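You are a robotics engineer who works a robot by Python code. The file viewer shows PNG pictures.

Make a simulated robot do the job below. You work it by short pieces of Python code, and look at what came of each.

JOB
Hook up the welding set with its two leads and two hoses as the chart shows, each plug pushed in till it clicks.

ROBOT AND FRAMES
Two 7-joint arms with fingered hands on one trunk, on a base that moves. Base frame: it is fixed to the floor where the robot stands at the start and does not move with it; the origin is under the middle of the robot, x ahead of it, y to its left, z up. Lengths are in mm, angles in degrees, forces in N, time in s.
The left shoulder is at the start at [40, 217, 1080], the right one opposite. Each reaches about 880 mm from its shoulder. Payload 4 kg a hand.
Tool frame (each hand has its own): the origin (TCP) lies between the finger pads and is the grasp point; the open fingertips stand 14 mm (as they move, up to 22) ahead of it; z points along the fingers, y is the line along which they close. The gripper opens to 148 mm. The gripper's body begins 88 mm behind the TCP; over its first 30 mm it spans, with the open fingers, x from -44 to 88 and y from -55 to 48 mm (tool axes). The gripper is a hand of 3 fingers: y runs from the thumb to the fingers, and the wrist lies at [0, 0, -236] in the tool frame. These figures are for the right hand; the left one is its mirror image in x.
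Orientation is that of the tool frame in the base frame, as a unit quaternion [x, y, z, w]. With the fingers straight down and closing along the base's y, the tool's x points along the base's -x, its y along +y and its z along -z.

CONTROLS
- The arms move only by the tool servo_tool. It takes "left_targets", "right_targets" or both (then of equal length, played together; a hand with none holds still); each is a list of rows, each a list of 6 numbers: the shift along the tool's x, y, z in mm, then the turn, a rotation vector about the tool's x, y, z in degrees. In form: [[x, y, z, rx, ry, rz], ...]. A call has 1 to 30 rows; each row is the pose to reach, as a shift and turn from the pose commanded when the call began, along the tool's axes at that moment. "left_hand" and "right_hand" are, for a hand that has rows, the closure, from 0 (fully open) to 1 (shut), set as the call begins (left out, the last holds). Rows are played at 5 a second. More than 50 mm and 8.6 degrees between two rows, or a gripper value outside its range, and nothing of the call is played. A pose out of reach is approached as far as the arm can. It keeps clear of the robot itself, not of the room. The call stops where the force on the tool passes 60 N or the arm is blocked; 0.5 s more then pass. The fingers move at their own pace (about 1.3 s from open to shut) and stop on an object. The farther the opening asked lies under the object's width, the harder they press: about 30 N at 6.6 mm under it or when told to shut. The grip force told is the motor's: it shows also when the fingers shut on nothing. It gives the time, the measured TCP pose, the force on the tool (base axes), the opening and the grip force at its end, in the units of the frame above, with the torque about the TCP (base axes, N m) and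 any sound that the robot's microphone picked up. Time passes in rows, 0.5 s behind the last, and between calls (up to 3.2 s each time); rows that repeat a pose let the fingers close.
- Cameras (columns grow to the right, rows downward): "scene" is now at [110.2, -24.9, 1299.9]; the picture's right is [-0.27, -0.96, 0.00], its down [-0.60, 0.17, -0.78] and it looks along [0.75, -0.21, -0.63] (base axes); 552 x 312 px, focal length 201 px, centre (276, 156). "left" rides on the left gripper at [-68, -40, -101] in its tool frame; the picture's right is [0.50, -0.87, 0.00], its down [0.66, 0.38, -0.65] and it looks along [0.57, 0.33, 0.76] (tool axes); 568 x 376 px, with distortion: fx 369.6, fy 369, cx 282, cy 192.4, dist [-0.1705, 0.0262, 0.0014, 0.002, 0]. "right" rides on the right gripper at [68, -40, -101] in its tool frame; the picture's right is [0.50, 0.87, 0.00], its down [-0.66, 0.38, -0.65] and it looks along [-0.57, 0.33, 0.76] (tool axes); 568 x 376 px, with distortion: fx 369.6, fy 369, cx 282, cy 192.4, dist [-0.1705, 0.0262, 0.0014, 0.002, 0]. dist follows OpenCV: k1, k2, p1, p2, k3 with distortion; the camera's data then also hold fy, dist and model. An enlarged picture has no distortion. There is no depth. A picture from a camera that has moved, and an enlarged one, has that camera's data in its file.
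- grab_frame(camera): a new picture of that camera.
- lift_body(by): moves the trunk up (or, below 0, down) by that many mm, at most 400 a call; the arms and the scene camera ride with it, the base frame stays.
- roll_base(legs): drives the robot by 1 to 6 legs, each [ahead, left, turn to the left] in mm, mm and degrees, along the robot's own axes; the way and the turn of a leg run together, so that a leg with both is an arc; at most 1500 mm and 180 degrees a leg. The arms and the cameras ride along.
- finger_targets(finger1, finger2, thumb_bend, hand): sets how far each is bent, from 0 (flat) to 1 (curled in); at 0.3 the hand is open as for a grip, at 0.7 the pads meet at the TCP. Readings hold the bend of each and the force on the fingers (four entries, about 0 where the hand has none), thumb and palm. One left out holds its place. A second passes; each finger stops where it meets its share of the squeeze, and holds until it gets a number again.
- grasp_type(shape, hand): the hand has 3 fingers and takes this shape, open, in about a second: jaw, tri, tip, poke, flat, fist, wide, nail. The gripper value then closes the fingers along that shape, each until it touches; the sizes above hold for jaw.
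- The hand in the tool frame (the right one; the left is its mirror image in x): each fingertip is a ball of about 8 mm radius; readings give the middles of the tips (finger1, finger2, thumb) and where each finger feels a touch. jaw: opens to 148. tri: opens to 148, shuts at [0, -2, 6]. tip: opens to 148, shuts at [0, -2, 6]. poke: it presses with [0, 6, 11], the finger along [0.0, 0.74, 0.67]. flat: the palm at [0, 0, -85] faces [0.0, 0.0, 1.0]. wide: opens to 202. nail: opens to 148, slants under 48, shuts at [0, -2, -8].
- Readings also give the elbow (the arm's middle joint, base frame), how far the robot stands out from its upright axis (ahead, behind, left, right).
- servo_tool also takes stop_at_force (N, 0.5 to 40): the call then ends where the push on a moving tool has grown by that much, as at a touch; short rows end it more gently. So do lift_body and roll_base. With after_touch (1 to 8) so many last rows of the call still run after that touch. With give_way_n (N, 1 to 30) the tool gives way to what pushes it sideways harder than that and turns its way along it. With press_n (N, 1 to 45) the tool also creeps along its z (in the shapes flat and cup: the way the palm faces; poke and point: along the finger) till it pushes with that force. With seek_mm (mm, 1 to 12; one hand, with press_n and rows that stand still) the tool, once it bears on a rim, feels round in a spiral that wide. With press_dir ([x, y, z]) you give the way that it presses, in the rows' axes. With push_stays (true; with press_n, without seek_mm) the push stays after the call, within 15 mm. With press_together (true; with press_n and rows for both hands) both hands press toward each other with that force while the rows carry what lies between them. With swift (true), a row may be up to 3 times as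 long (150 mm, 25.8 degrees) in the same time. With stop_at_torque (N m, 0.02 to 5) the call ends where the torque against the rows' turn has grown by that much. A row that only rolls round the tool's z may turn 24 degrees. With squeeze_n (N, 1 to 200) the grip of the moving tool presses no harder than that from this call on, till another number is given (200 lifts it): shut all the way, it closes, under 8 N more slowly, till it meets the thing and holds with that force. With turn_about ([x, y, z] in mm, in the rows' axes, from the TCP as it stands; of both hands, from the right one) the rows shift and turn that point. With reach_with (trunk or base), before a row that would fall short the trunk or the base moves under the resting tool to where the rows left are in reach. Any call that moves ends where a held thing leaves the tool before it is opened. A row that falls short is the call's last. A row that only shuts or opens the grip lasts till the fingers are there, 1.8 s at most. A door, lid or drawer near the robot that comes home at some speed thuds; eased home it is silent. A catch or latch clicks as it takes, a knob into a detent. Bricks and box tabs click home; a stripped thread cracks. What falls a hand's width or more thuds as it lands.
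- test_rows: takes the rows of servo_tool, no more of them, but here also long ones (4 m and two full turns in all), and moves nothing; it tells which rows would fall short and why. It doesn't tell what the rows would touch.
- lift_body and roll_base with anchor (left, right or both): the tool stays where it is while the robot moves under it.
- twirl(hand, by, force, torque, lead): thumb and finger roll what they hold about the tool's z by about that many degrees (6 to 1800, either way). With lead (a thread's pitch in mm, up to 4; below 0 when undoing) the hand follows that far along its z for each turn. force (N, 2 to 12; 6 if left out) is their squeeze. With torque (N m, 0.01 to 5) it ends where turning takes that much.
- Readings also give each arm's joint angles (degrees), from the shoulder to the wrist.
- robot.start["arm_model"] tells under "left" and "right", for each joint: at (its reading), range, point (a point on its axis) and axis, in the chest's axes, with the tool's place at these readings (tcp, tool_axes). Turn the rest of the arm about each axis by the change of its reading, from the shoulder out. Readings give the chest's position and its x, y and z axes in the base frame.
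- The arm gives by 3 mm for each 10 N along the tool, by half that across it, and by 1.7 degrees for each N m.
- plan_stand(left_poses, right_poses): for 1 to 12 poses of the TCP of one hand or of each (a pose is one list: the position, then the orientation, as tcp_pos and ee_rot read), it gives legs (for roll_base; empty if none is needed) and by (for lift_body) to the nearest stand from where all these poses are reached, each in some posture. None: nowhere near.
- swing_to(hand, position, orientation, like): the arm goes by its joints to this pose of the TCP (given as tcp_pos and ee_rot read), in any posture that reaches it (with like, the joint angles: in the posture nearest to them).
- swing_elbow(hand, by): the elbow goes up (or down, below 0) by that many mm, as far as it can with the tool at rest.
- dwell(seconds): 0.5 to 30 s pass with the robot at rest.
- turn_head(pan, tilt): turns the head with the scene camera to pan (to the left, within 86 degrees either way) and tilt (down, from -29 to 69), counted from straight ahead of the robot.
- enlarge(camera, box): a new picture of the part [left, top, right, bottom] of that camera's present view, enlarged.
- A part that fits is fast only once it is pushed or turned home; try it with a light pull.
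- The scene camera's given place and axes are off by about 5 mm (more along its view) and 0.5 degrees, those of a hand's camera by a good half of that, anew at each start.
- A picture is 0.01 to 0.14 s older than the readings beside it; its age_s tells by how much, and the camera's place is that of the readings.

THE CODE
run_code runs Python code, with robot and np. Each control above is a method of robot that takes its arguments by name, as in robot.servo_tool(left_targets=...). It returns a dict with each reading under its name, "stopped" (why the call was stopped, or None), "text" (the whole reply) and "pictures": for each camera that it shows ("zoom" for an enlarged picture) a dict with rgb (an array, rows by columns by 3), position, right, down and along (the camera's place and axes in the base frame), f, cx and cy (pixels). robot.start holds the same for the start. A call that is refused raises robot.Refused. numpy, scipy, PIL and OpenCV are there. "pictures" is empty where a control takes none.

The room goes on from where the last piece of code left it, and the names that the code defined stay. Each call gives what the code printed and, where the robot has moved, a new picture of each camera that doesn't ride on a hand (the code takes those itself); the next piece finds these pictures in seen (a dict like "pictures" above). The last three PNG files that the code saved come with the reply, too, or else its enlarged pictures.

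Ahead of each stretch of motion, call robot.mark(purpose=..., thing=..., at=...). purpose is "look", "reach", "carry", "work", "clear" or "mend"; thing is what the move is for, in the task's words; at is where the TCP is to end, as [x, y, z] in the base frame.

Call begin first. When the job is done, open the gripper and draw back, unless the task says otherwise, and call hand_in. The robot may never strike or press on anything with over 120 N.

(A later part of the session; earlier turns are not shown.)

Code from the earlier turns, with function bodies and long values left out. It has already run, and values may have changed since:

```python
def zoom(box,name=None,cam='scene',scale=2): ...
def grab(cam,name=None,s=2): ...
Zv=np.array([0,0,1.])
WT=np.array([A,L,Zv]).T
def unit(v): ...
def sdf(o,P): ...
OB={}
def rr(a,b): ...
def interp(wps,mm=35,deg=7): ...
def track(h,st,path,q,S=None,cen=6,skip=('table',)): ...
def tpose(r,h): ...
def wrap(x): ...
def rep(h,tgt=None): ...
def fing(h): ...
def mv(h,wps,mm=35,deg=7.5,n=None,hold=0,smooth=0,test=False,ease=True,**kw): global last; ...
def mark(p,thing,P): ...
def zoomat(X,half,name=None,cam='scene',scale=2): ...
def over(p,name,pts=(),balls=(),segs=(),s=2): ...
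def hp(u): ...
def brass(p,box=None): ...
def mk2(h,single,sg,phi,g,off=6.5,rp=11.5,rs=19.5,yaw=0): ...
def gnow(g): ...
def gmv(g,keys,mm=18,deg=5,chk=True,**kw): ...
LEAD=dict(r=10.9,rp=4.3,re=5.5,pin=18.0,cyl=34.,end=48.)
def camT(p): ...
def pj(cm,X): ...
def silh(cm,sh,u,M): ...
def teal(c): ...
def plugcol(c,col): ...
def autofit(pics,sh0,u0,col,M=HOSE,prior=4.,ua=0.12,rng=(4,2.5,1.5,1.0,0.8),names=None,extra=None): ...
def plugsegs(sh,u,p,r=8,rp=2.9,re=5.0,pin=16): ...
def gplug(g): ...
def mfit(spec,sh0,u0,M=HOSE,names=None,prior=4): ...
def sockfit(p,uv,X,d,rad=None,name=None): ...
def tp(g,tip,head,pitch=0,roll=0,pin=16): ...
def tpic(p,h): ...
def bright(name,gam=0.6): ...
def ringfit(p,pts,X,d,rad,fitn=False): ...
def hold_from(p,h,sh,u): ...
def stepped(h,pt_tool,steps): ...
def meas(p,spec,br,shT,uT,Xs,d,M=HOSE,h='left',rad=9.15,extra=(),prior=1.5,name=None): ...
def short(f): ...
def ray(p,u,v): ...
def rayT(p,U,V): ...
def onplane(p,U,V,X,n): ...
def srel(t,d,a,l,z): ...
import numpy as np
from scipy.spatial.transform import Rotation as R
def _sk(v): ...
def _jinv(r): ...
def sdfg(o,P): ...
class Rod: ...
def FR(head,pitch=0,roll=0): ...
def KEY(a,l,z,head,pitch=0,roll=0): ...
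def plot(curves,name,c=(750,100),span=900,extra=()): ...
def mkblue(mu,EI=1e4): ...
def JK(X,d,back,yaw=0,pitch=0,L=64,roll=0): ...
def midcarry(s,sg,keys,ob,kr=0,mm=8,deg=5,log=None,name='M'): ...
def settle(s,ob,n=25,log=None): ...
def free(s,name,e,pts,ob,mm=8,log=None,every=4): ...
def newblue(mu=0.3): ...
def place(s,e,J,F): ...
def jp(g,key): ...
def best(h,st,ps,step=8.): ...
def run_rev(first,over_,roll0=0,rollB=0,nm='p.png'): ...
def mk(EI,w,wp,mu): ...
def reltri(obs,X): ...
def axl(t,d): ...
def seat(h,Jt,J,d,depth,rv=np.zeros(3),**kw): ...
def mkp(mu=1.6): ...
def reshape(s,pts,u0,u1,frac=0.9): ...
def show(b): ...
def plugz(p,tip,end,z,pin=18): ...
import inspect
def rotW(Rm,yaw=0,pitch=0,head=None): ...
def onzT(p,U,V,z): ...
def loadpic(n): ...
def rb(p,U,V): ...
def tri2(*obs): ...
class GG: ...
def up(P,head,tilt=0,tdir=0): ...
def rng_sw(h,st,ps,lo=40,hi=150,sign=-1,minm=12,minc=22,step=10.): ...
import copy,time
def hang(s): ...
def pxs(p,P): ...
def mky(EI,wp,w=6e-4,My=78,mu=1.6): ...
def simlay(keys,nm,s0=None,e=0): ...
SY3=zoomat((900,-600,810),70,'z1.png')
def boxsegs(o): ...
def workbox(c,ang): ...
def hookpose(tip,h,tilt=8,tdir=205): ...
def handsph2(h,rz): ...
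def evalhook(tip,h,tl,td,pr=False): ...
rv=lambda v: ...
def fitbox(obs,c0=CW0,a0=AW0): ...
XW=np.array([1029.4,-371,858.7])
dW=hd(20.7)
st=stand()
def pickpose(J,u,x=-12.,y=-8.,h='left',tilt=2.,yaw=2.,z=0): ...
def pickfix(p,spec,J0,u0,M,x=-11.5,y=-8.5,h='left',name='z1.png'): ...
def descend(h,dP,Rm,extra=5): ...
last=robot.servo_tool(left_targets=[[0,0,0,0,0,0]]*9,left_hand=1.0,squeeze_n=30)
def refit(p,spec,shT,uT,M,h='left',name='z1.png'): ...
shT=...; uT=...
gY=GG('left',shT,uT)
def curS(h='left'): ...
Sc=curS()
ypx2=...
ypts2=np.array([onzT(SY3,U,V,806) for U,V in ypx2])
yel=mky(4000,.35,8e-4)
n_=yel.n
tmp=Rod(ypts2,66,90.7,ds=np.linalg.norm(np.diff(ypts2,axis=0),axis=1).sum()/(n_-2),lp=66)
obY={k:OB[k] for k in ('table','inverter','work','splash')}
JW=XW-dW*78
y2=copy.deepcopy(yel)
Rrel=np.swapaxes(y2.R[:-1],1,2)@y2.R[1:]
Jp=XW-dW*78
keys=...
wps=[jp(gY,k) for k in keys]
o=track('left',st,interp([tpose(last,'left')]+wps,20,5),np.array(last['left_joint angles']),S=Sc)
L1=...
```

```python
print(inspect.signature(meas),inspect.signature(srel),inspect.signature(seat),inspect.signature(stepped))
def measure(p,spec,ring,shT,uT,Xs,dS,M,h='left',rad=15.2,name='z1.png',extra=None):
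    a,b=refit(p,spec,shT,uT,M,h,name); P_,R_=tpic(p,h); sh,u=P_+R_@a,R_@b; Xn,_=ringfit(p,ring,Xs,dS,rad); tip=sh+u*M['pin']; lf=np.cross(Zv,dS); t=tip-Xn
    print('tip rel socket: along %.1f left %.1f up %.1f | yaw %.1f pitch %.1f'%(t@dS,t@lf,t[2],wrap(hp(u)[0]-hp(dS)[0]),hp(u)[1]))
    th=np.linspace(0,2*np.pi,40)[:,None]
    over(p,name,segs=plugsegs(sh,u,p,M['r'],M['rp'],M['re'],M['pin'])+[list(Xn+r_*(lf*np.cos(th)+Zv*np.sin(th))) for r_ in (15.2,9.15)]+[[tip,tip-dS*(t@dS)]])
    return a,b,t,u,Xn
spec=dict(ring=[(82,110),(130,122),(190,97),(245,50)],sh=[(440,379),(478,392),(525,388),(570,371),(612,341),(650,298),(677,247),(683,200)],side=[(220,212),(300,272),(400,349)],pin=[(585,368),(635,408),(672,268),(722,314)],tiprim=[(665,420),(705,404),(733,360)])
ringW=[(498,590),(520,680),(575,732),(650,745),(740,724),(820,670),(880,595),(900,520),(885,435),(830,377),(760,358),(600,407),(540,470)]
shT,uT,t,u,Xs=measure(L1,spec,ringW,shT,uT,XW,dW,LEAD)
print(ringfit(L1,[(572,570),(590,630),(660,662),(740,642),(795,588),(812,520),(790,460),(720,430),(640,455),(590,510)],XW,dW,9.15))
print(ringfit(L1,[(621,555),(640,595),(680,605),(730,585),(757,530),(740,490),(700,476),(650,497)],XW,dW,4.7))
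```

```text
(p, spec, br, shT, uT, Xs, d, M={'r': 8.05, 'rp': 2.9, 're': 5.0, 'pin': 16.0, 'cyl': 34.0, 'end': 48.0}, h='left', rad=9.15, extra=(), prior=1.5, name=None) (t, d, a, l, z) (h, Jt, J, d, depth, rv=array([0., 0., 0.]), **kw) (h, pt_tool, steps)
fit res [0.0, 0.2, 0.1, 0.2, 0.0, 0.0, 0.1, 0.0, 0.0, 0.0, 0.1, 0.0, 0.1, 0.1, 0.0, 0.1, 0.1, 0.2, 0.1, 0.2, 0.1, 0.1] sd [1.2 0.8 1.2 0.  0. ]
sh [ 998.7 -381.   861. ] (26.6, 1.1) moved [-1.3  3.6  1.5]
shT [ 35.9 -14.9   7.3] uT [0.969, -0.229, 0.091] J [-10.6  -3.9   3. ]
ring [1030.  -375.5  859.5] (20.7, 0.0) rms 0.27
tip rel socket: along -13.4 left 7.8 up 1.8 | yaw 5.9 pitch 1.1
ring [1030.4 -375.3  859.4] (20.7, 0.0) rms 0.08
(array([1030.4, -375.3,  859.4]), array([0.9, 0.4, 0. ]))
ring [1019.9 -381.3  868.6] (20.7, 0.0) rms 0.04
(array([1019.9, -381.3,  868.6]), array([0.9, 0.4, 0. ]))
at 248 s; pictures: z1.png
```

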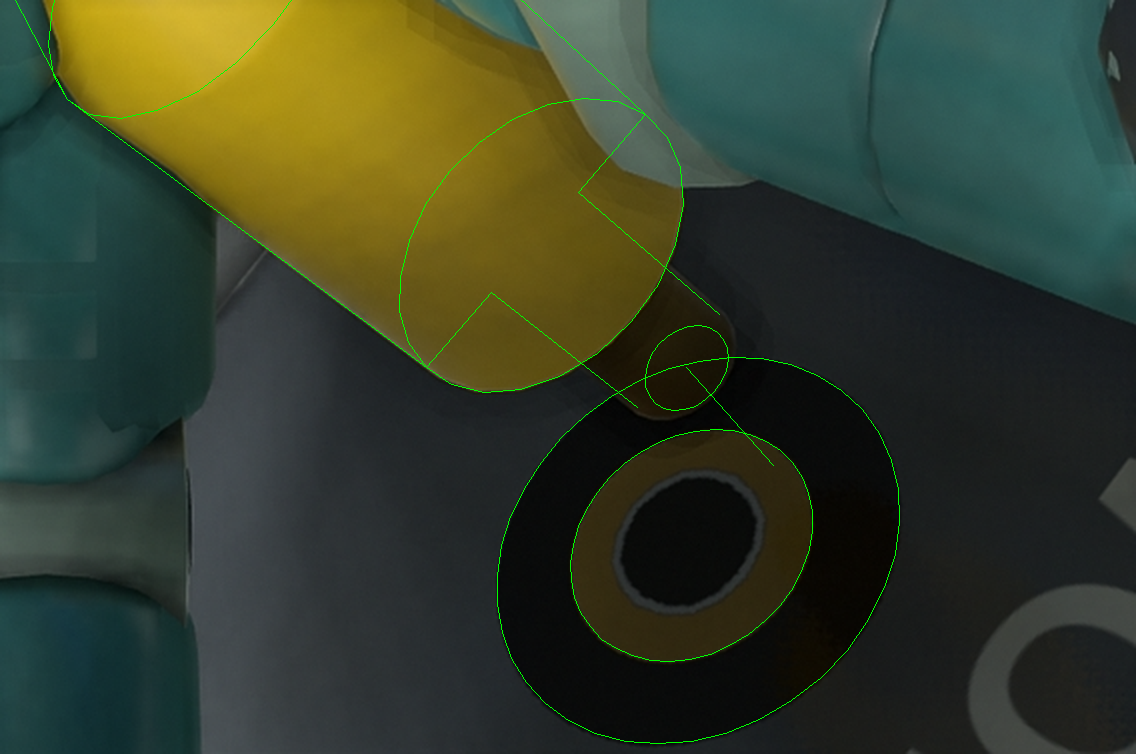

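```python
def relrows(h,pt,steps):
    "steps: cumulative (translation, rotvec deg) in table axes about the tool point pt"
    _,R0_=tpose(last,h); rows=[]
    for tr,rv_ in steps:
        w=R0_.T@np.array(rv_,float); Q=R.from_rotvec(np.radians(w)).as_matrix(); rows.append([*map(float,R0_.T@np.array(tr,float)+pt-Q@pt),*map(float,w)])
    return rows
def go(h,pt,steps,**kw):
    global last
    last=robot.servo_tool(**{h+'_targets':relrows(h,pt,steps)},**kw); rep(h); fing(h)
def alignrv(u,dS):
    ax=np.cross(u,dS); return unit(ax)*np.degrees(np.arcsin(np.linalg.norm(ax)))
def lineup(h,shT,uT,t,u,dS,M,gap=4.,n=4,frac=1.,**kw):
    tr=-t-dS*gap; rv_=alignrv(u,dS)*frac; lat=tr-dS*(tr@dS)
    go(h,shT+uT*M['pin'],[(lat*min(1,k/(n-1))+dS*(tr@dS)*k/n,rv_*min(1,k/(n-1))) for k in range(1,n+1)]+[(tr,rv_)],**kw)
lineup('left',shT,uT,t,u,dW,LEAD,gap=4,stop_at_force=4)
L1=zoom([280,170,450,283],'z1.png','left'); bright('z1.png',0.7); SW5=zoomat(XW-dW*15,16,'z2.png'); bright('z2.png',0.7)
```

```text
left stop None t 249.1 P [ 976.6 -401.3  858.6] F [-0.3 -1.4 -1.3] T [-0.  -0.   0.1] q [  56.   77.  -81.   63.  112. -115.   -1.] sw 108 elbow [ 793. -383. 1167.] 
  >> left_touch: [[-3.2, 1.2, 3.1], [7.2, 1.1, 3.6], [1.2, -19.0, 5.6]]
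  >> left joints allow a turn about the tool's z of: [170.0, -170.0]
  >> stops so far: 1
left tips [[-4.5, 5.5, 2.0], [8.6, 5.6, 2.7], [0.4, -22.5, 5.6]] bend [0.72, 0.7, 0.61] ff [24.1, 19.1, 0.0, 0.0, 37.4, 0.1] w 23.9 gf 30.2
at 249 s; pictures: scene, z1.png, z2.png
```

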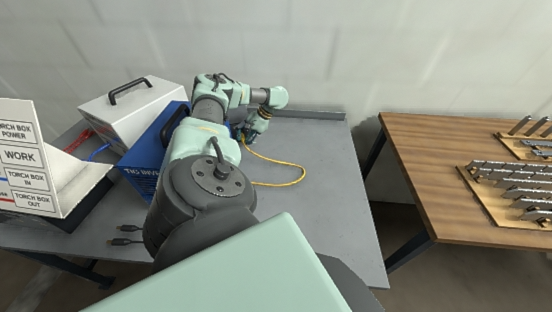

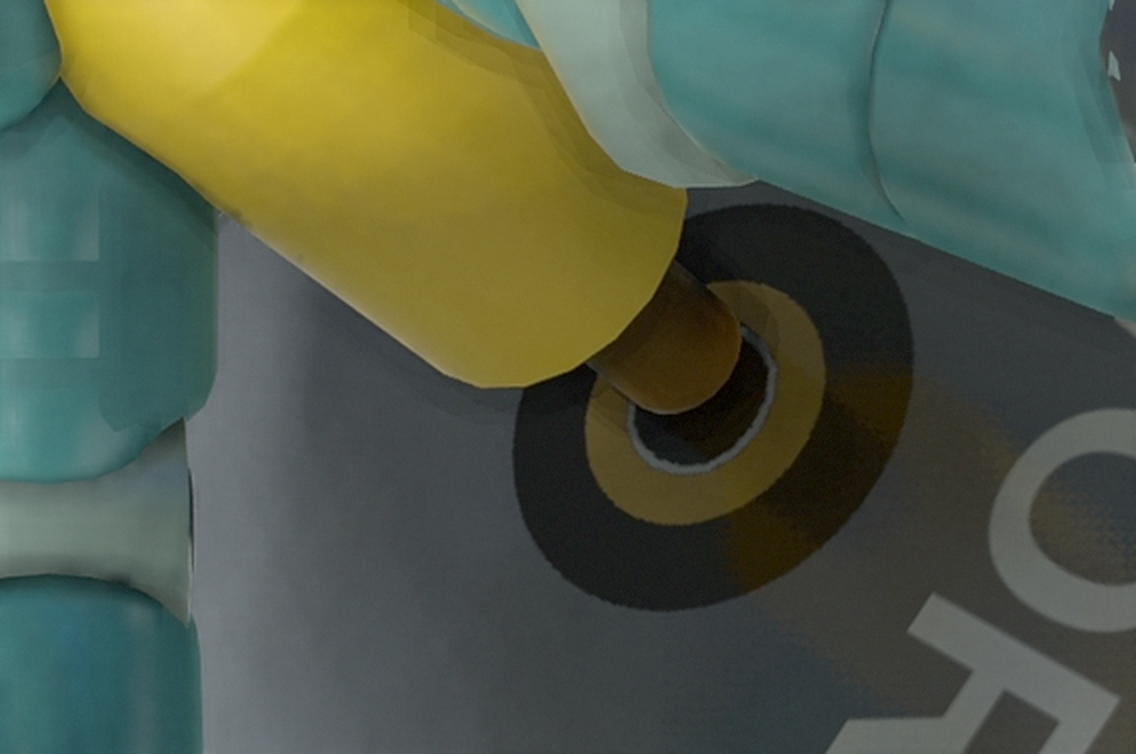

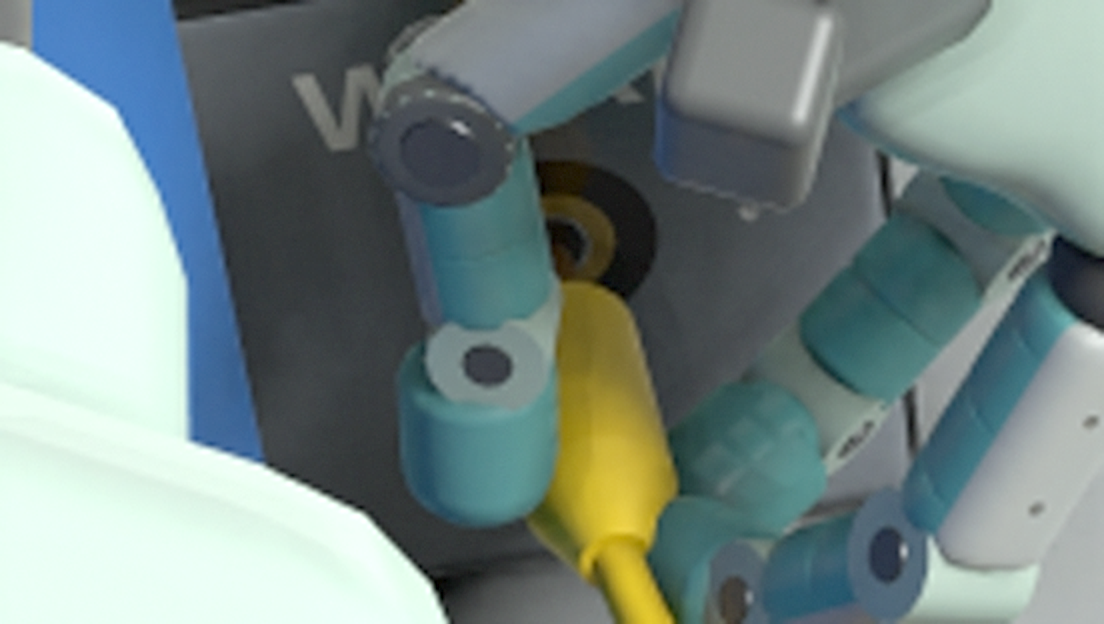

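```python
spec=dict(ring=[(83,110),(130,122),(190,97),(245,50)],sh=[(445,374),(482,387),(528,384),(574,367),(615,337),(654,293),(680,243),(686,200)],side=[(225,213),(300,268),(400,342)],pin=[(590,364),(638,402),(676,263),(727,309)],tiprim=[(668,414),(709,398),(738,355)])
ringW=[(513,455),(535,545),(590,597),(665,612),(755,590),(835,535),(895,455),(914,370),(895,280),(840,222),(775,204),(720,210),(525,392)]
shT,uT,t,u,Xs=measure(L1,spec,ringW,shT,uT,Xs,dW,LEAD)
```

```text
fit res [0.0, 0.3, 0.0, 0.2, 0.1, 0.1, 0.1, 0.0, 0.0, 0.0, 0.1, 0.0, 0.1, 0.1, 0.0, 0.1, 0.1, 0.2, 0.1, 0.2, 0.1, 0.0] sd [1.2 0.6 1.3 0.  0. ]
sh [1011.1 -382.4  860.5] (21.1, -0.2) moved [-0.2  0.3  0.1]
shT [ 35.7 -15.2   7.4] uT [0.967, -0.235, 0.096] J [-10.7  -3.9   2.9]
ring [1031.6 -376.3  860.2] (20.7, 0.0) rms 0.10
tip rel socket: along -3.3 left 1.6 up 0.2 | yaw 0.4 pitch -0.2
at 249 s; pictures: z1.png
```

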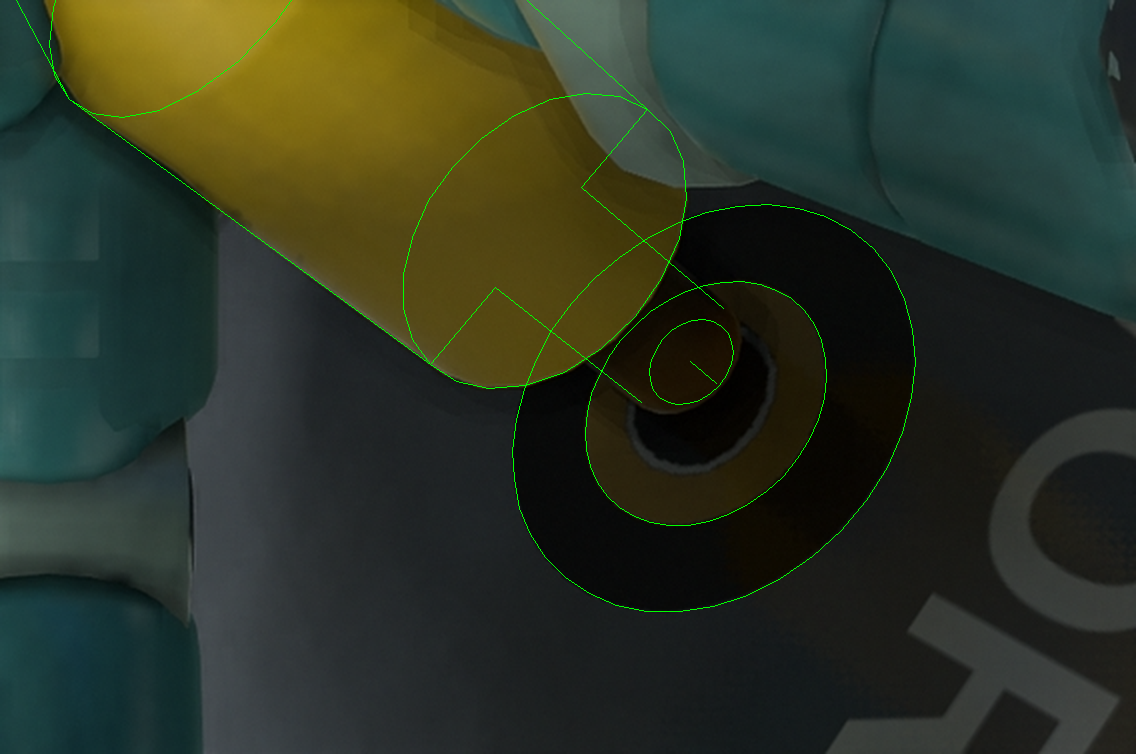

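```python
lfW=np.cross(Zv,dW); lat=-(t-dW*(t@dW)); Z0=np.zeros(3); tipT=shT+uT*18
mark('work','yellow work lead plug into WORK',tpose(last,'left')[0]+dW*21)
go('left',tipT,[(lat,Z0)]+[(lat+dW*k,Z0) for k in (2,4,6,8,10,12,13.5,13.5)],stop_at_force=6)
L1=zoom([280,170,450,283],'z1.png','left'); bright('z1.png',0.7); SW5=zoomat(XW-dW*15,22,'z2.png'); bright('z2.png',0.7)
```

```text
left stop stopped in row 9 (left hand): the force on the tool changed by as much as was asked; the commanded pose now lies on the row's line, as far along as the tool got t 251.4 P [ 987.6 -399.4  857.2] F [2.4 0.4 1.3] T [ 0.1 -0.1  0. ] q [  56.   75.  -80.   59.  111. -114.   -4.] sw 108 elbow [ 795. -393. 1165.] 
  >> left_touch: [[-2.8, 0.6, 2.0], [7.0, 0.8, 2.6], [1.2, -19.3, 5.0]]
  >> left joints allow a turn about the tool's z of: [170.0, -180.0]
  >> stops so far: 1
  >> stopped in row 9 (left hand): the force on the tool changed by as much as was asked; the commanded pose now lies on the row's line, as far along as the tool got
left tips [[-4.5, 5.5, 2.0], [8.3, 5.2, 2.0], [0.4, -22.5, 5.6]] bend [0.72, 0.7, 0.61] ff [23.0, 20.0, 0.0, 0.0, 38.5, 0.0] w 24.0 gf 29.8
at 251 s; pictures: scene, z1.png, z2.png
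```

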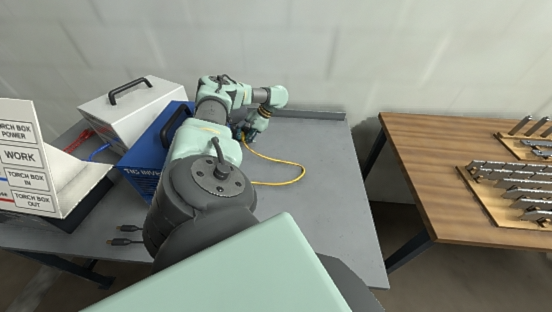

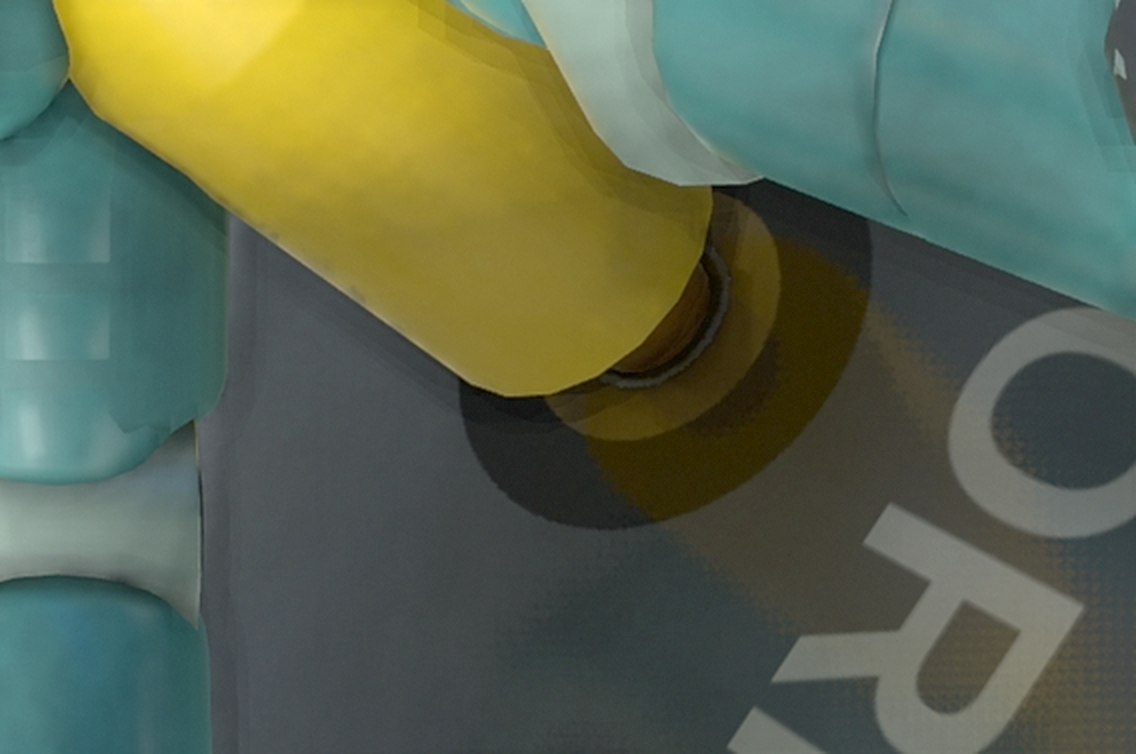

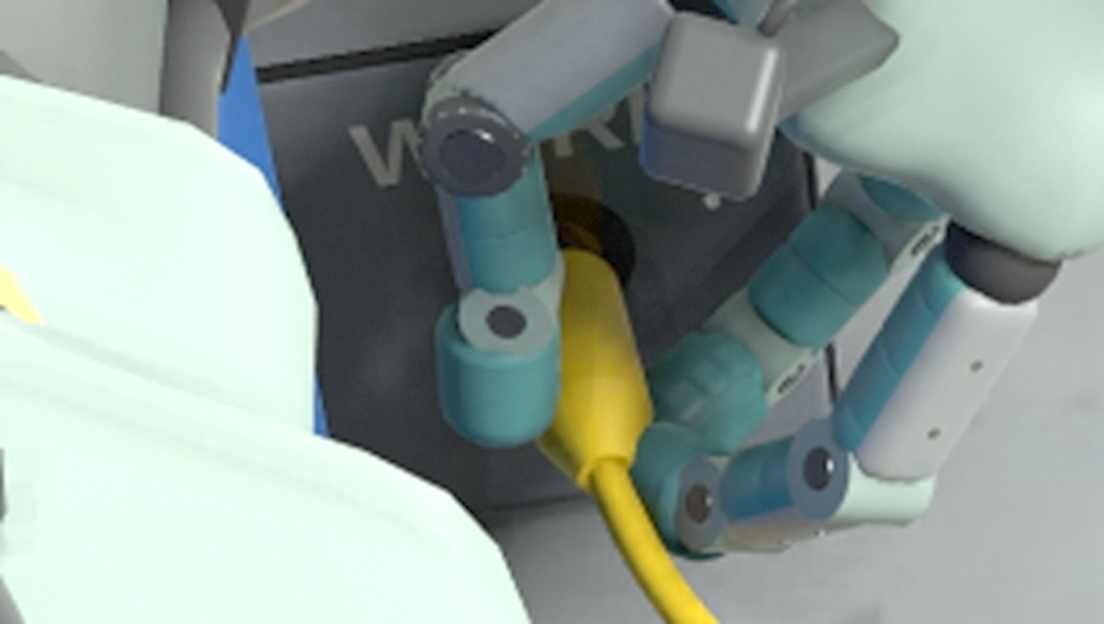

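```python
spec=dict(ring=[(100,116),(140,124),(200,99),(255,50)],sh=[(472,384),(510,396),(555,394),(600,376),(641,344),(680,298),(706,247),(711,200)],side=[(235,216),(320,277),(420,347)])
ringW=[(460,390),(480,462),(535,515),(610,530),(700,508),(785,450),(845,372),(872,290),(868,225)]
shT,uT,t,u,Xs=measure(L1,spec,ringW,shT,uT,Xs,dW,LEAD)
P_,R_=tpic(L1,'left'); Sc=curS(); W=P_+Sc[:,:3]@R_.T; print((sdf(OB['work'],W)-Sc[:,3])[7:14].round(1), (Xs-XW)@dW)
over(SW5,'z2.png',balls=[(w,r) for w,r in zip(W[:21],Sc[:21,3])])
```

```text
fit res [0.1, 0.1, 0.1, 0.1, 0.0, 0.1, 0.0, 0.1, 0.0, 0.0, 0.1, 0.1, 0.0, 0.0, 0.0] sd [2.  1.  1.8 0.  0. ]
sh [1020.8 -379.6  859.2] (21.5, 3.2) moved [1.1 0.9 1.2]
shT [ 36.9 -16.6   6.8] uT [0.96, -0.273, 0.053] J [-9.2 -3.5  4.3]
ring [1030.1 -375.8  858.9] (20.7, 0.0) rms 0.06
tip rel socket: along 7.9 left -0.1 up 1.3 | yaw 0.8 pitch 3.2
[36.3 31.  25.7 19.4 15.7 25.8 38.7] -1.0852023445061991
at 251 s; pictures: z1.png, z2.png
```

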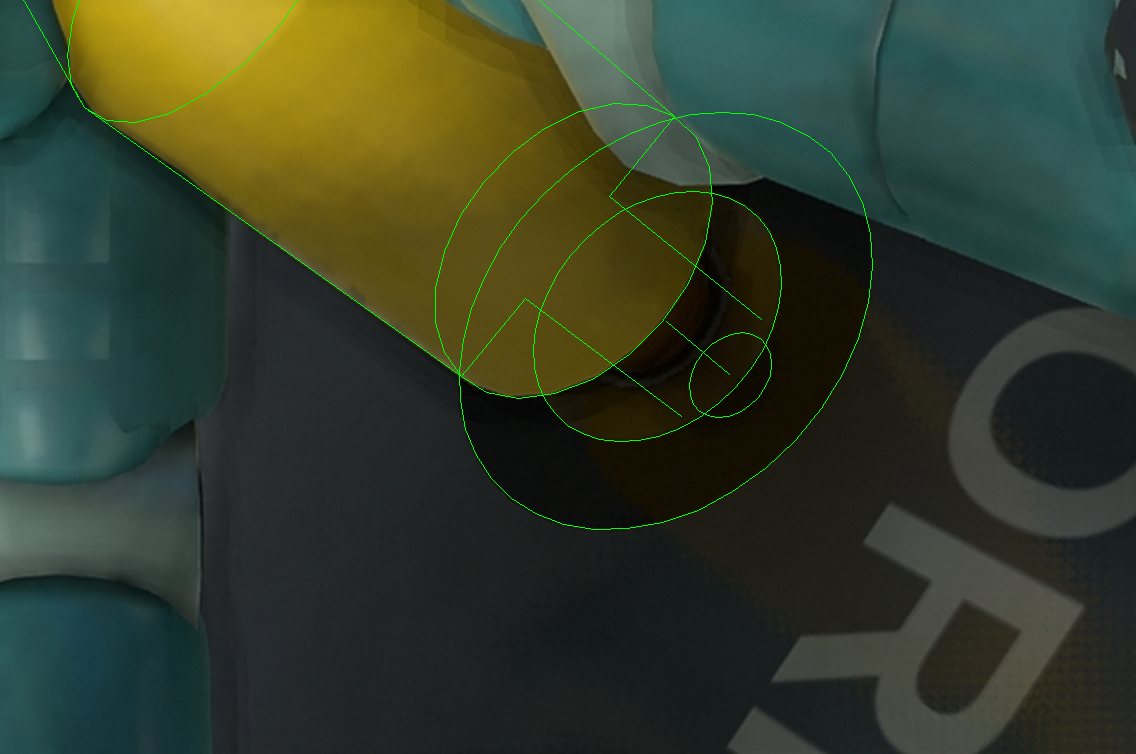

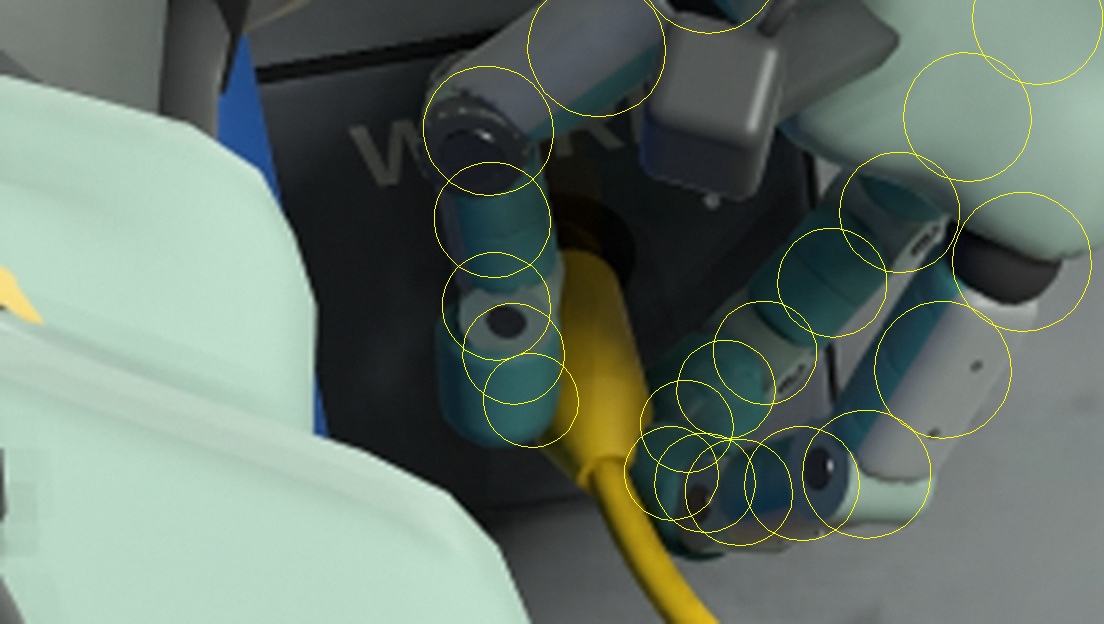

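```python
go('left',tipT,[(dW*k+Zv*min(1.5,k*0.5),Z0) for k in (2,4,6,8,10,12,14,16,18,20,22,24,24)],stop_at_force=30)
L1=zoom([280,170,450,283],'z1.png','left'); bright('z1.png',0.7); SW5=zoomat(XW-dW*15,22,'z2.png'); bright('z2.png',0.7)
```

```text
left stop stopped in row 13 (left hand): the force on the tool changed by as much as was asked; the commanded pose now lies on the row's line, as far along as the tool got t 254.7 P [ 998.  -394.2  858.7] F [-17.2  -0.9   3.8] T [ 0.1 -0.1  0.3] q [  56.   73.  -79.   51.  111. -114.   -8.] sw 106 elbow [ 795. -409. 1159.] 
  >> left_touch: [[-1.9, 4.5, 1.9], [2.6, 4.2, 1.9], [1.2, -17.3, 4.5]]
  >> left joints allow a turn about the tool's z of: [160.0, -180.0]
  >> heard: snap
  >> stops so far: 1
  >> stopped in row 13 (left hand): the force on the tool changed by as much as was asked; the commanded pose now lies on the row's line, as far along as the tool got
left tips [[-4.2, 7.1, 1.9], [6.8, 6.6, 0.9], [-0.3, -22.1, 4.7]] bend [0.72, 0.71, 0.62] ff [25.9, 24.7, 0.0, 0.0, 33.6, 0.1] w 23.7 gf 30.0
at 255 s; pictures: scene, z1.png, z2.png
```

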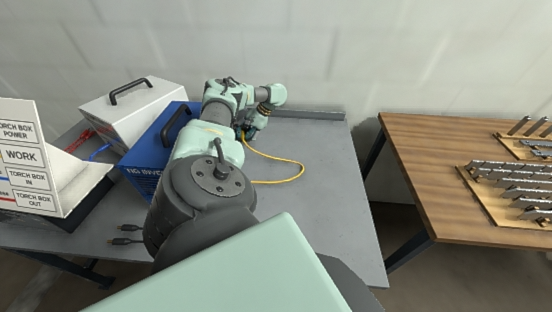

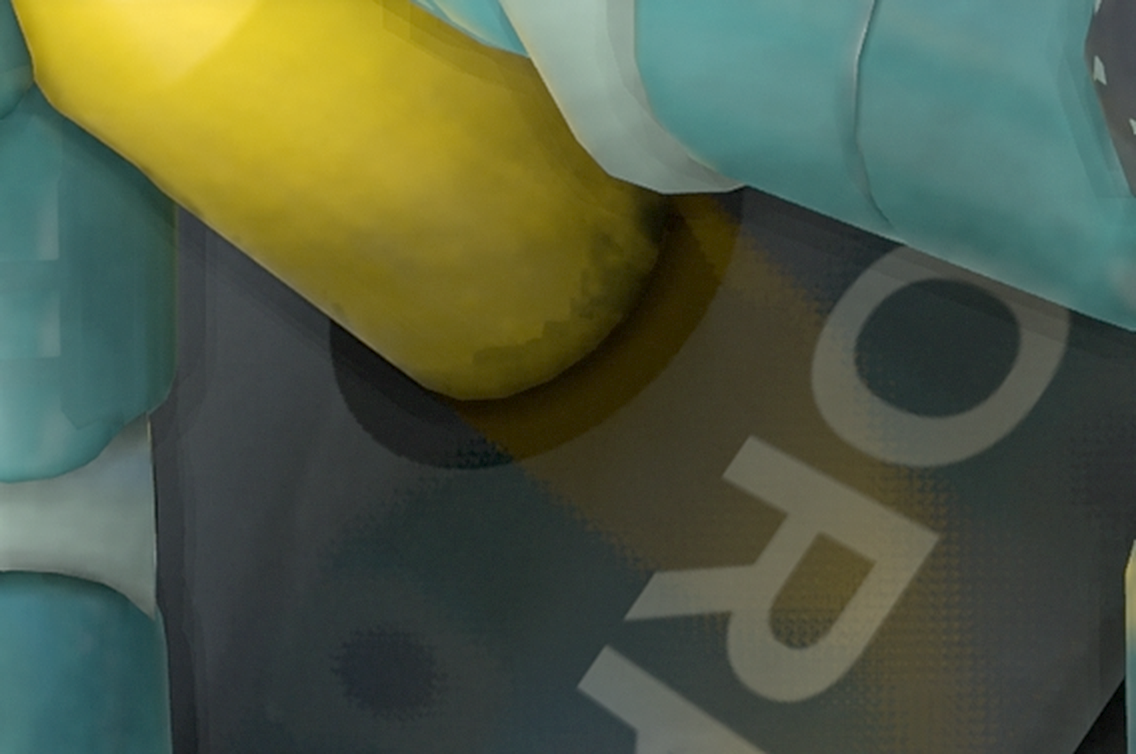

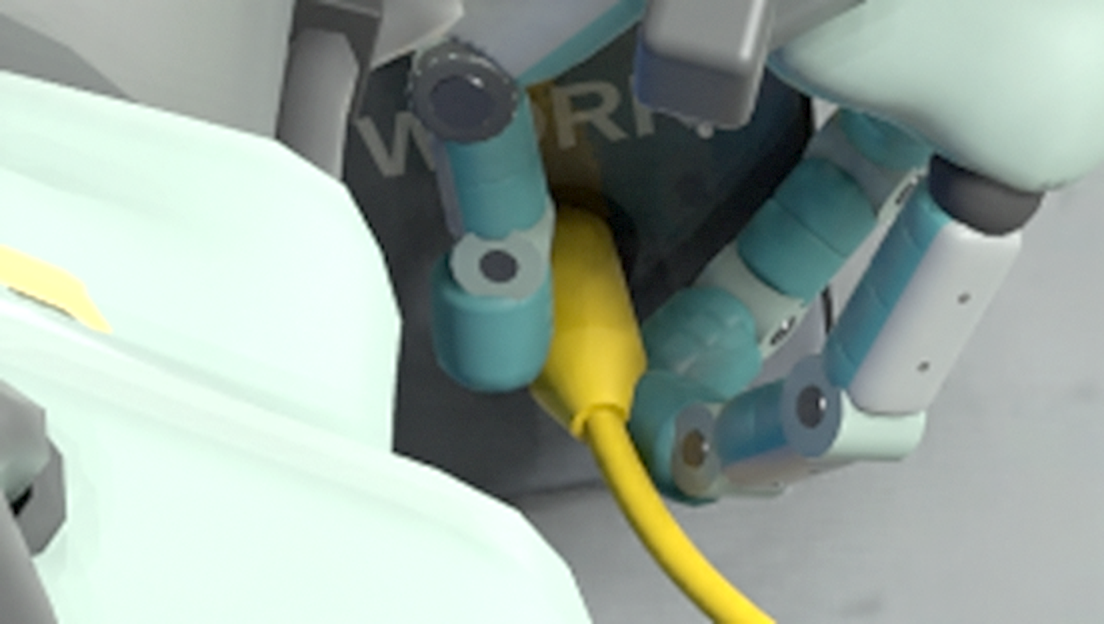

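```python
go('left',tipT,[(-dW*k,Z0) for k in (4,8,11,13,14,14,14)])
print(WT.T@np.array(last['left_mean force']), (WT.T@np.array(last['left_mean force']))@dW)
L1=zoom([280,170,450,283],'z1.png','left'); bright('z1.png',0.7)
```

```text
left stop None t 256.1 P [ 992.4 -396.   857.8] F [11.9  4.4  1.2] T [ 0.   0.  -0.1] q [  56.   75.  -79.   57.  111. -115.   -5.] sw 107 elbow [ 793. -395. 1164.] 
  >> left_mean force: [12.66, 0.02, 1.26]
  >> left_touch: [[-0.2, 4.3, 1.7], [5.0, 3.8, 2.0], [0.5, -17.9, 5.0]]
  >> right_mean force: [0.44, -0.14, 0.19]
  >> left joints allow a turn about the tool's z of: [170.0, -180.0]
  >> stops so far: 1
left tips [[-1.9, 6.7, 0.5], [8.3, 6.8, 1.7], [-0.3, -22.1, 4.7]] bend [0.72, 0.71, 0.62] ff [22.9, 27.4, 0.1, 0.0, 29.0, 0.1] w 24.0 gf 29.6
[12.   4.1  1.3] 12.654421150194876
at 256 s; pictures: scene, z1.png
```

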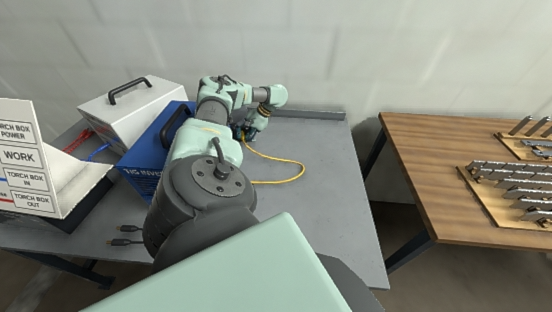

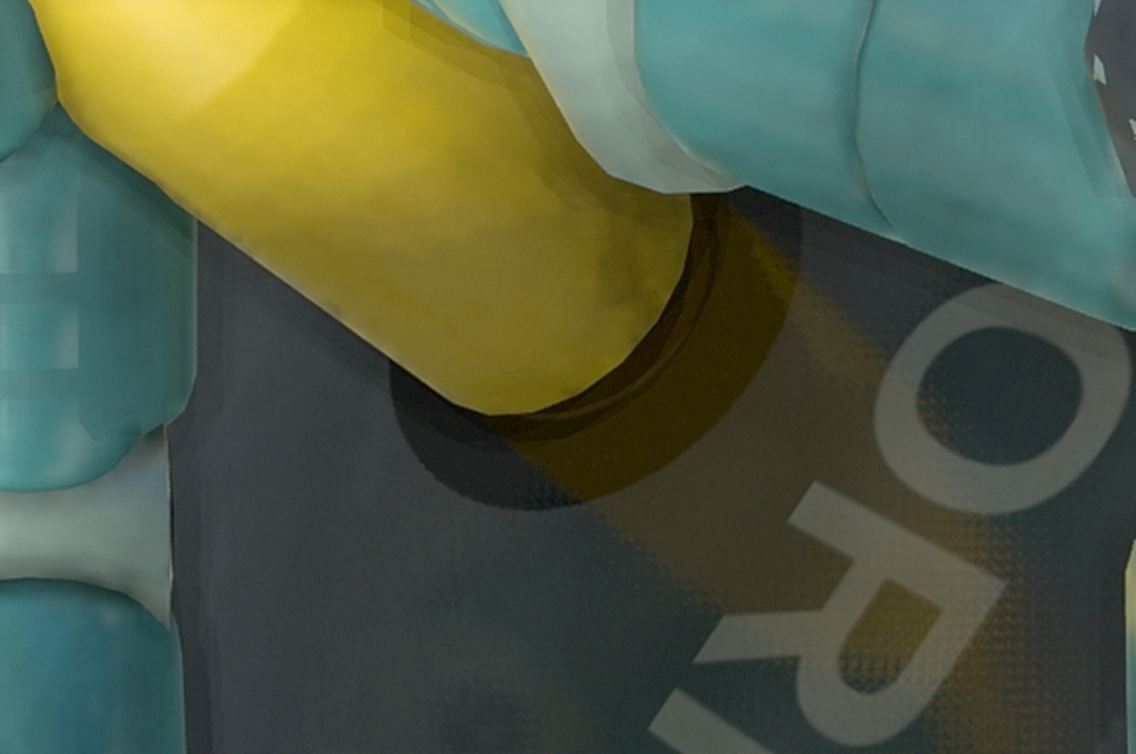

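```python
go('left',tipT,[(dW*k,Z0) for k in (3,6,8.5,10,10,10)])
print((WT.T@np.array(last['left_mean force']))@dW)
L1=zoom([280,170,450,283],'z1.png','left'); bright('z1.png',0.7); SY3=grab('scene','s.png')
```

```text
left stop None t 257.4 P [ 992.5 -396.4  858.5] F [-11.   -1.3   3. ] T [ 0.1 -0.1  0.2] q [  56.   73.  -79.   53.  111. -114.   -7.] sw 107 elbow [ 794. -405. 1158.] 
  >> left_mean force: [-10.88, 2.66, 2.89]
  >> left_touch: [[-0.8, 4.9, 2.2], [3.6, 5.3, 1.8], [1.5, -16.4, 4.7]]
  >> right_mean force: [0.0, -0.08, 0.22]
  >> left joints allow a turn about the tool's z of: [160.0, -180.0]
  >> stops so far: 1
left tips [[-3.0, 6.5, 1.9], [6.8, 6.5, 1.2], [-0.3, -22.1, 4.7]] bend [0.72, 0.71, 0.62] ff [27.4, 26.0, 0.1, 0.1, 31.6, 0.0] w 24.0 gf 29.8
-10.791396096500886
at 257 s; pictures: scene, z1.png, s.png
```

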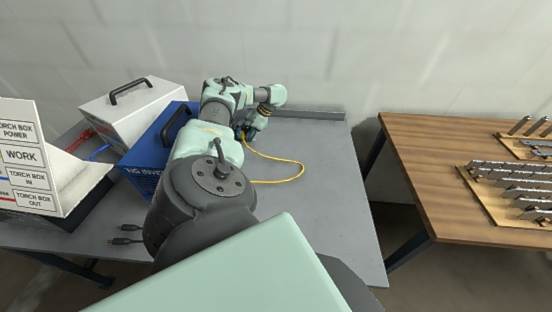

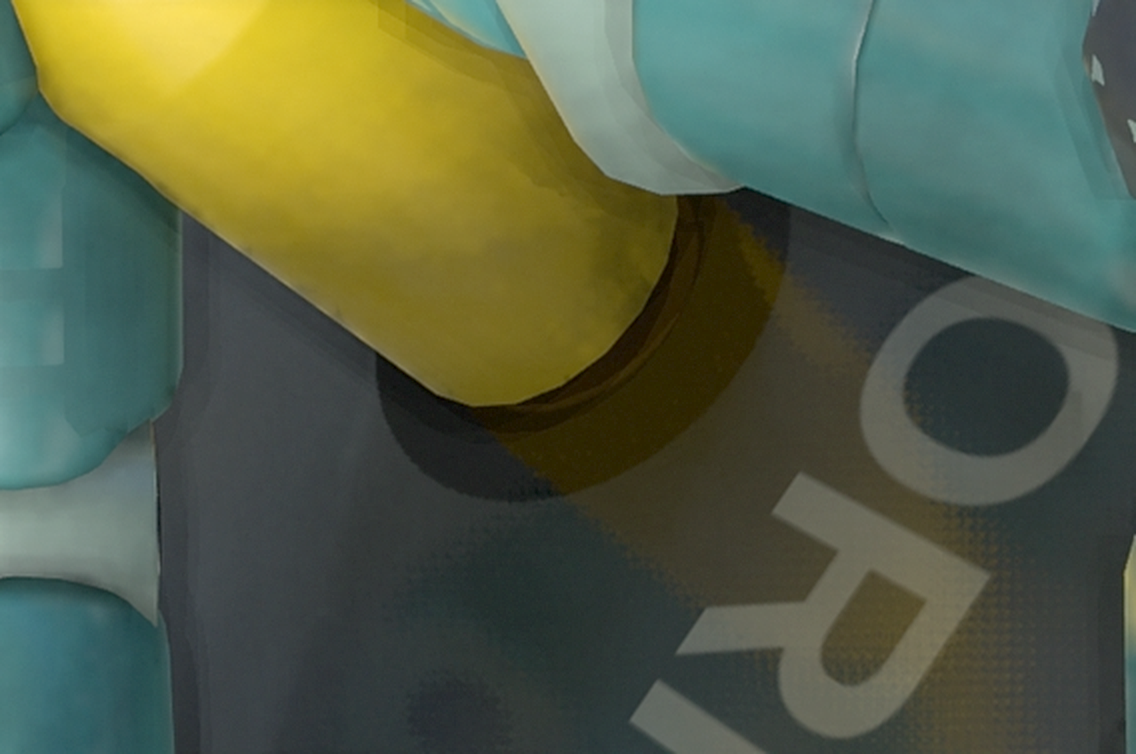

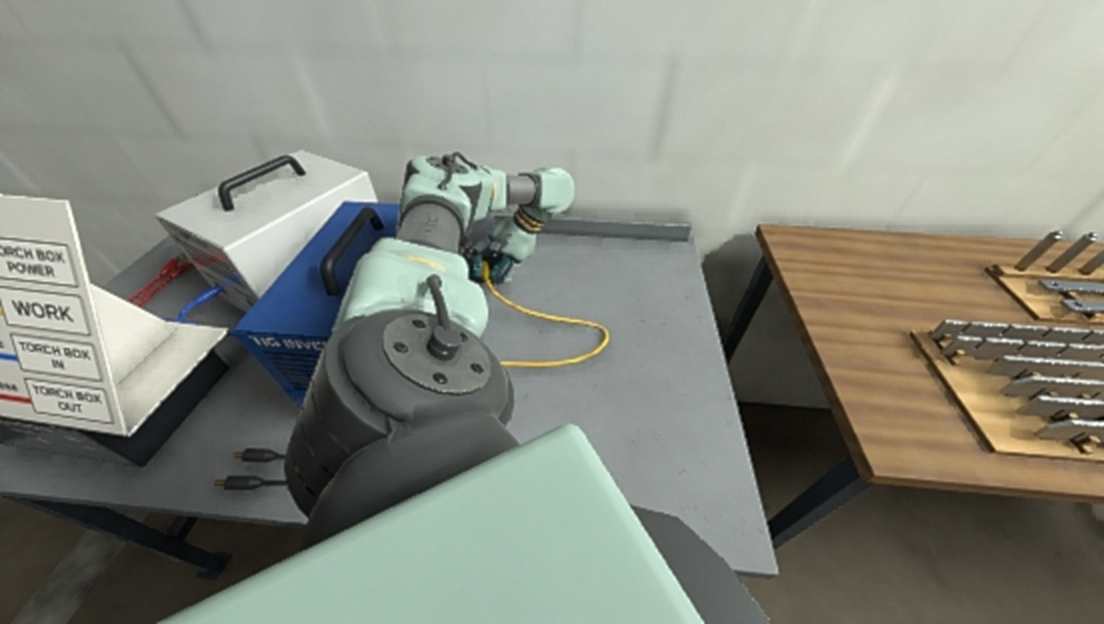

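```python
go('left',tipT,[(dW*k,Z0) for k in (1.5,3,4.5,6,7.5,9,10,10)],stop_at_force=18)
L1=zoom([280,170,450,283],'z1.png','left'); bright('z1.png',0.7)
```

```text
left stop None t 259.2 P [ 998.  -394.5  857.6] F [-26.9  -4.5   4.8] T [ 0.1 -0.1  0.4] q [  56.   72.  -78.   49.  110. -114.  -10.] sw 106 elbow [ 794. -414. 1153.] 
  >> left_touch: [[-1.9, 4.9, 1.4], [3.4, 5.1, 1.6], [1.0, -18.2, 4.7]]
  >> left joints allow a turn about the tool's z of: [160.0, -180.0]
  >> stops so far: 1
left tips [[-3.9, 7.1, 1.9], [5.8, 6.4, 1.0], [-0.3, -22.1, 4.7]] bend [0.72, 0.71, 0.62] ff [28.3, 23.9, 0.0, 0.1, 34.3, 0.0] w 24.1 gf 29.6
at 259 s; pictures: scene, z1.png
```

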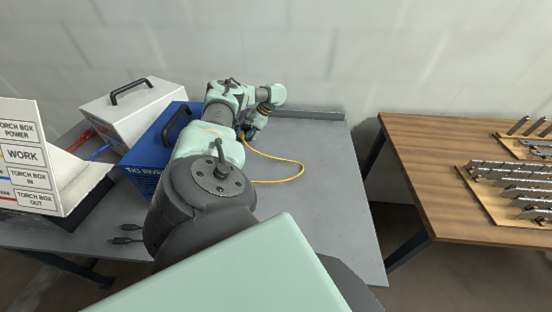

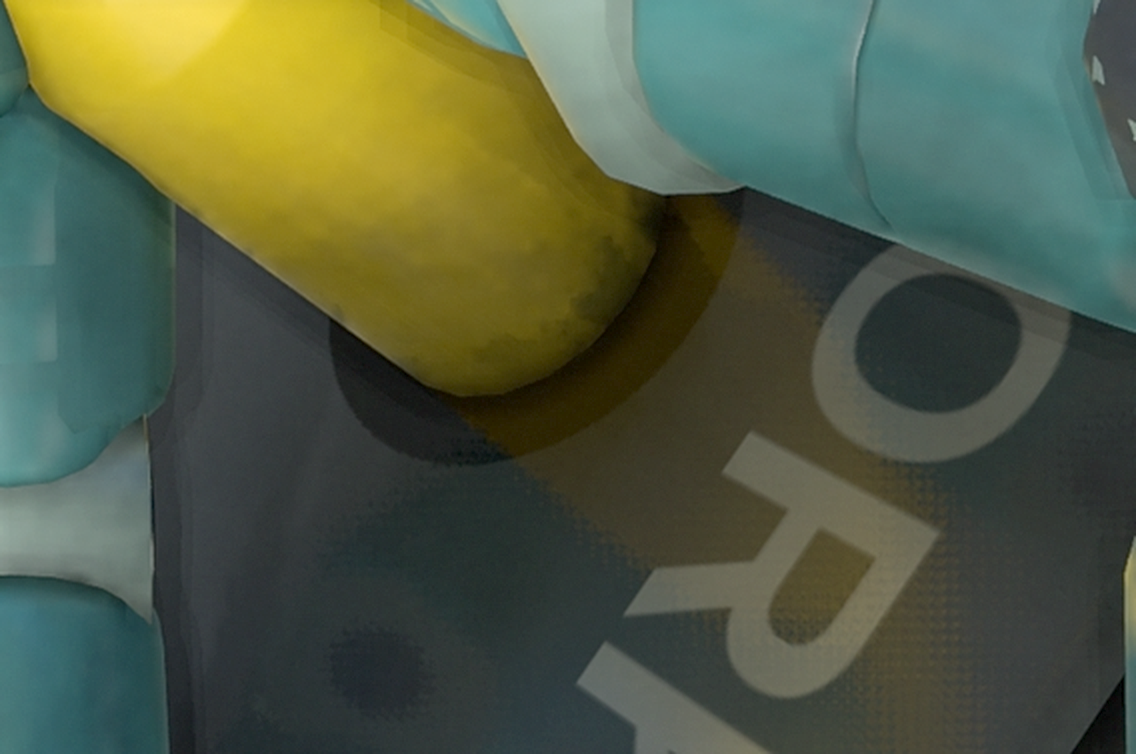

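```python
off=lfW*1.2+Zv*1.2
go('left',tipT,[(-dW*k+off*min(1,k/8),Z0) for k in (4,8,11,13,14.5,14.5,14.5)])
Fm=WT.T@np.array(last['left_mean force']); print(Fm@dW,Fm@lfW,Fm[2])
L1=zoom([280,170,450,283],'z1.png','left'); bright('z1.png',0.7)
```

```text
left stop None t 260.7 P [ 994.7 -393.7  858.4] F [6.2 0.3 1.2] T [ 0. -0. -0.] q [  56.   74.  -79.   55.  111. -115.   -6.] sw 107 elbow [ 794. -400. 1160.] 
  >> left_mean force: [5.46, -1.32, 1.84]
  >> left_touch: [[0.0, 4.3, 2.5], [5.3, 4.2, 2.5], [1.6, -16.7, 4.2]]
  >> right_mean force: [0.26, 0.4, 0.18]
  >> left joints allow a turn about the tool's z of: [160.0, -180.0]
  >> stops so far: 1
left tips [[-2.7, 7.5, 1.3], [7.2, 7.1, 1.9], [-0.3, -22.1, 4.7]] bend [0.72, 0.71, 0.62] ff [25.3, 27.8, 0.0, 0.1, 28.4, 0.0] w 24.1 gf 29.9
5.416001296068682 -1.4902784843720833 1.84
at 261 s; pictures: scene, z1.png
```

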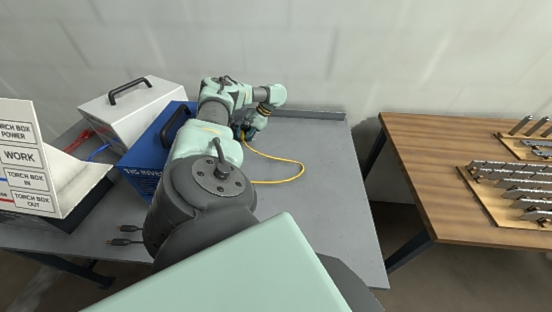

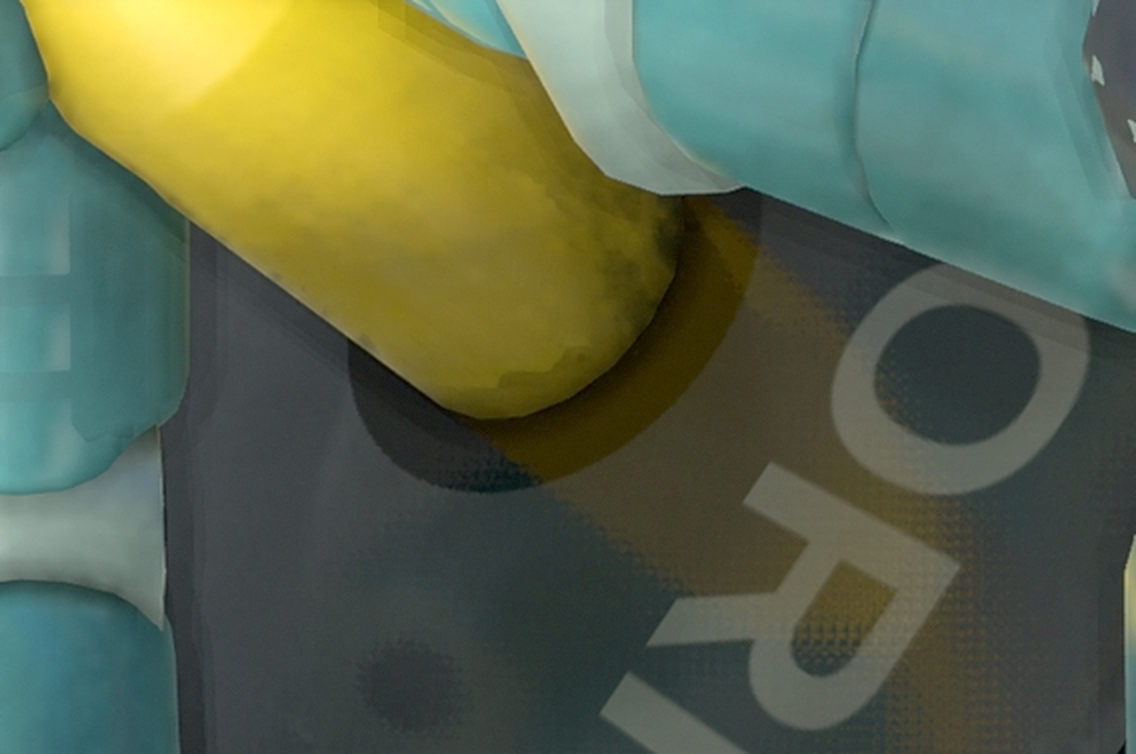

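```python
go('left',tipT,[(-dW*k,Z0) for k in (1.5,3,3.7,3.7,3.7,3.7)])
Fm=WT.T@np.array(last['left_mean force']); print(Fm@dW,Fm@lfW,Fm[2])
L1=zoom([280,170,450,283],'z1.png','left'); bright('z1.png',0.7)
```

```text
left stop None t 262.2 P [ 994.  -394.9  858.7] F [11.3  2.2 -1.2] T [ 0.   0.  -0.1] q [  56.   75.  -79.   57.  111. -115.   -5.] sw 107 elbow [ 792. -395. 1164.] 
  >> left_mean force: [11.81, -2.11, -0.04]
  >> left_touch: [[0.5, 4.1, 2.4], [4.5, 4.0, 1.9], [1.0, -17.3, 4.0]]
  >> right_mean force: [-0.12, 0.1, 0.07]
  >> left joints allow a turn about the tool's z of: [170.0, -180.0]
  >> stops so far: 1
left tips [[-2.7, 7.5, 1.3], [7.2, 7.1, 1.9], [-0.3, -22.1, 4.7]] bend [0.72, 0.71, 0.62] ff [25.2, 28.5, 0.0, 0.0, 27.3, 0.1] w 24.3 gf 29.9
11.738158047322218 -2.4786782074494322 -0.04
at 262 s; pictures: scene, z1.png
```

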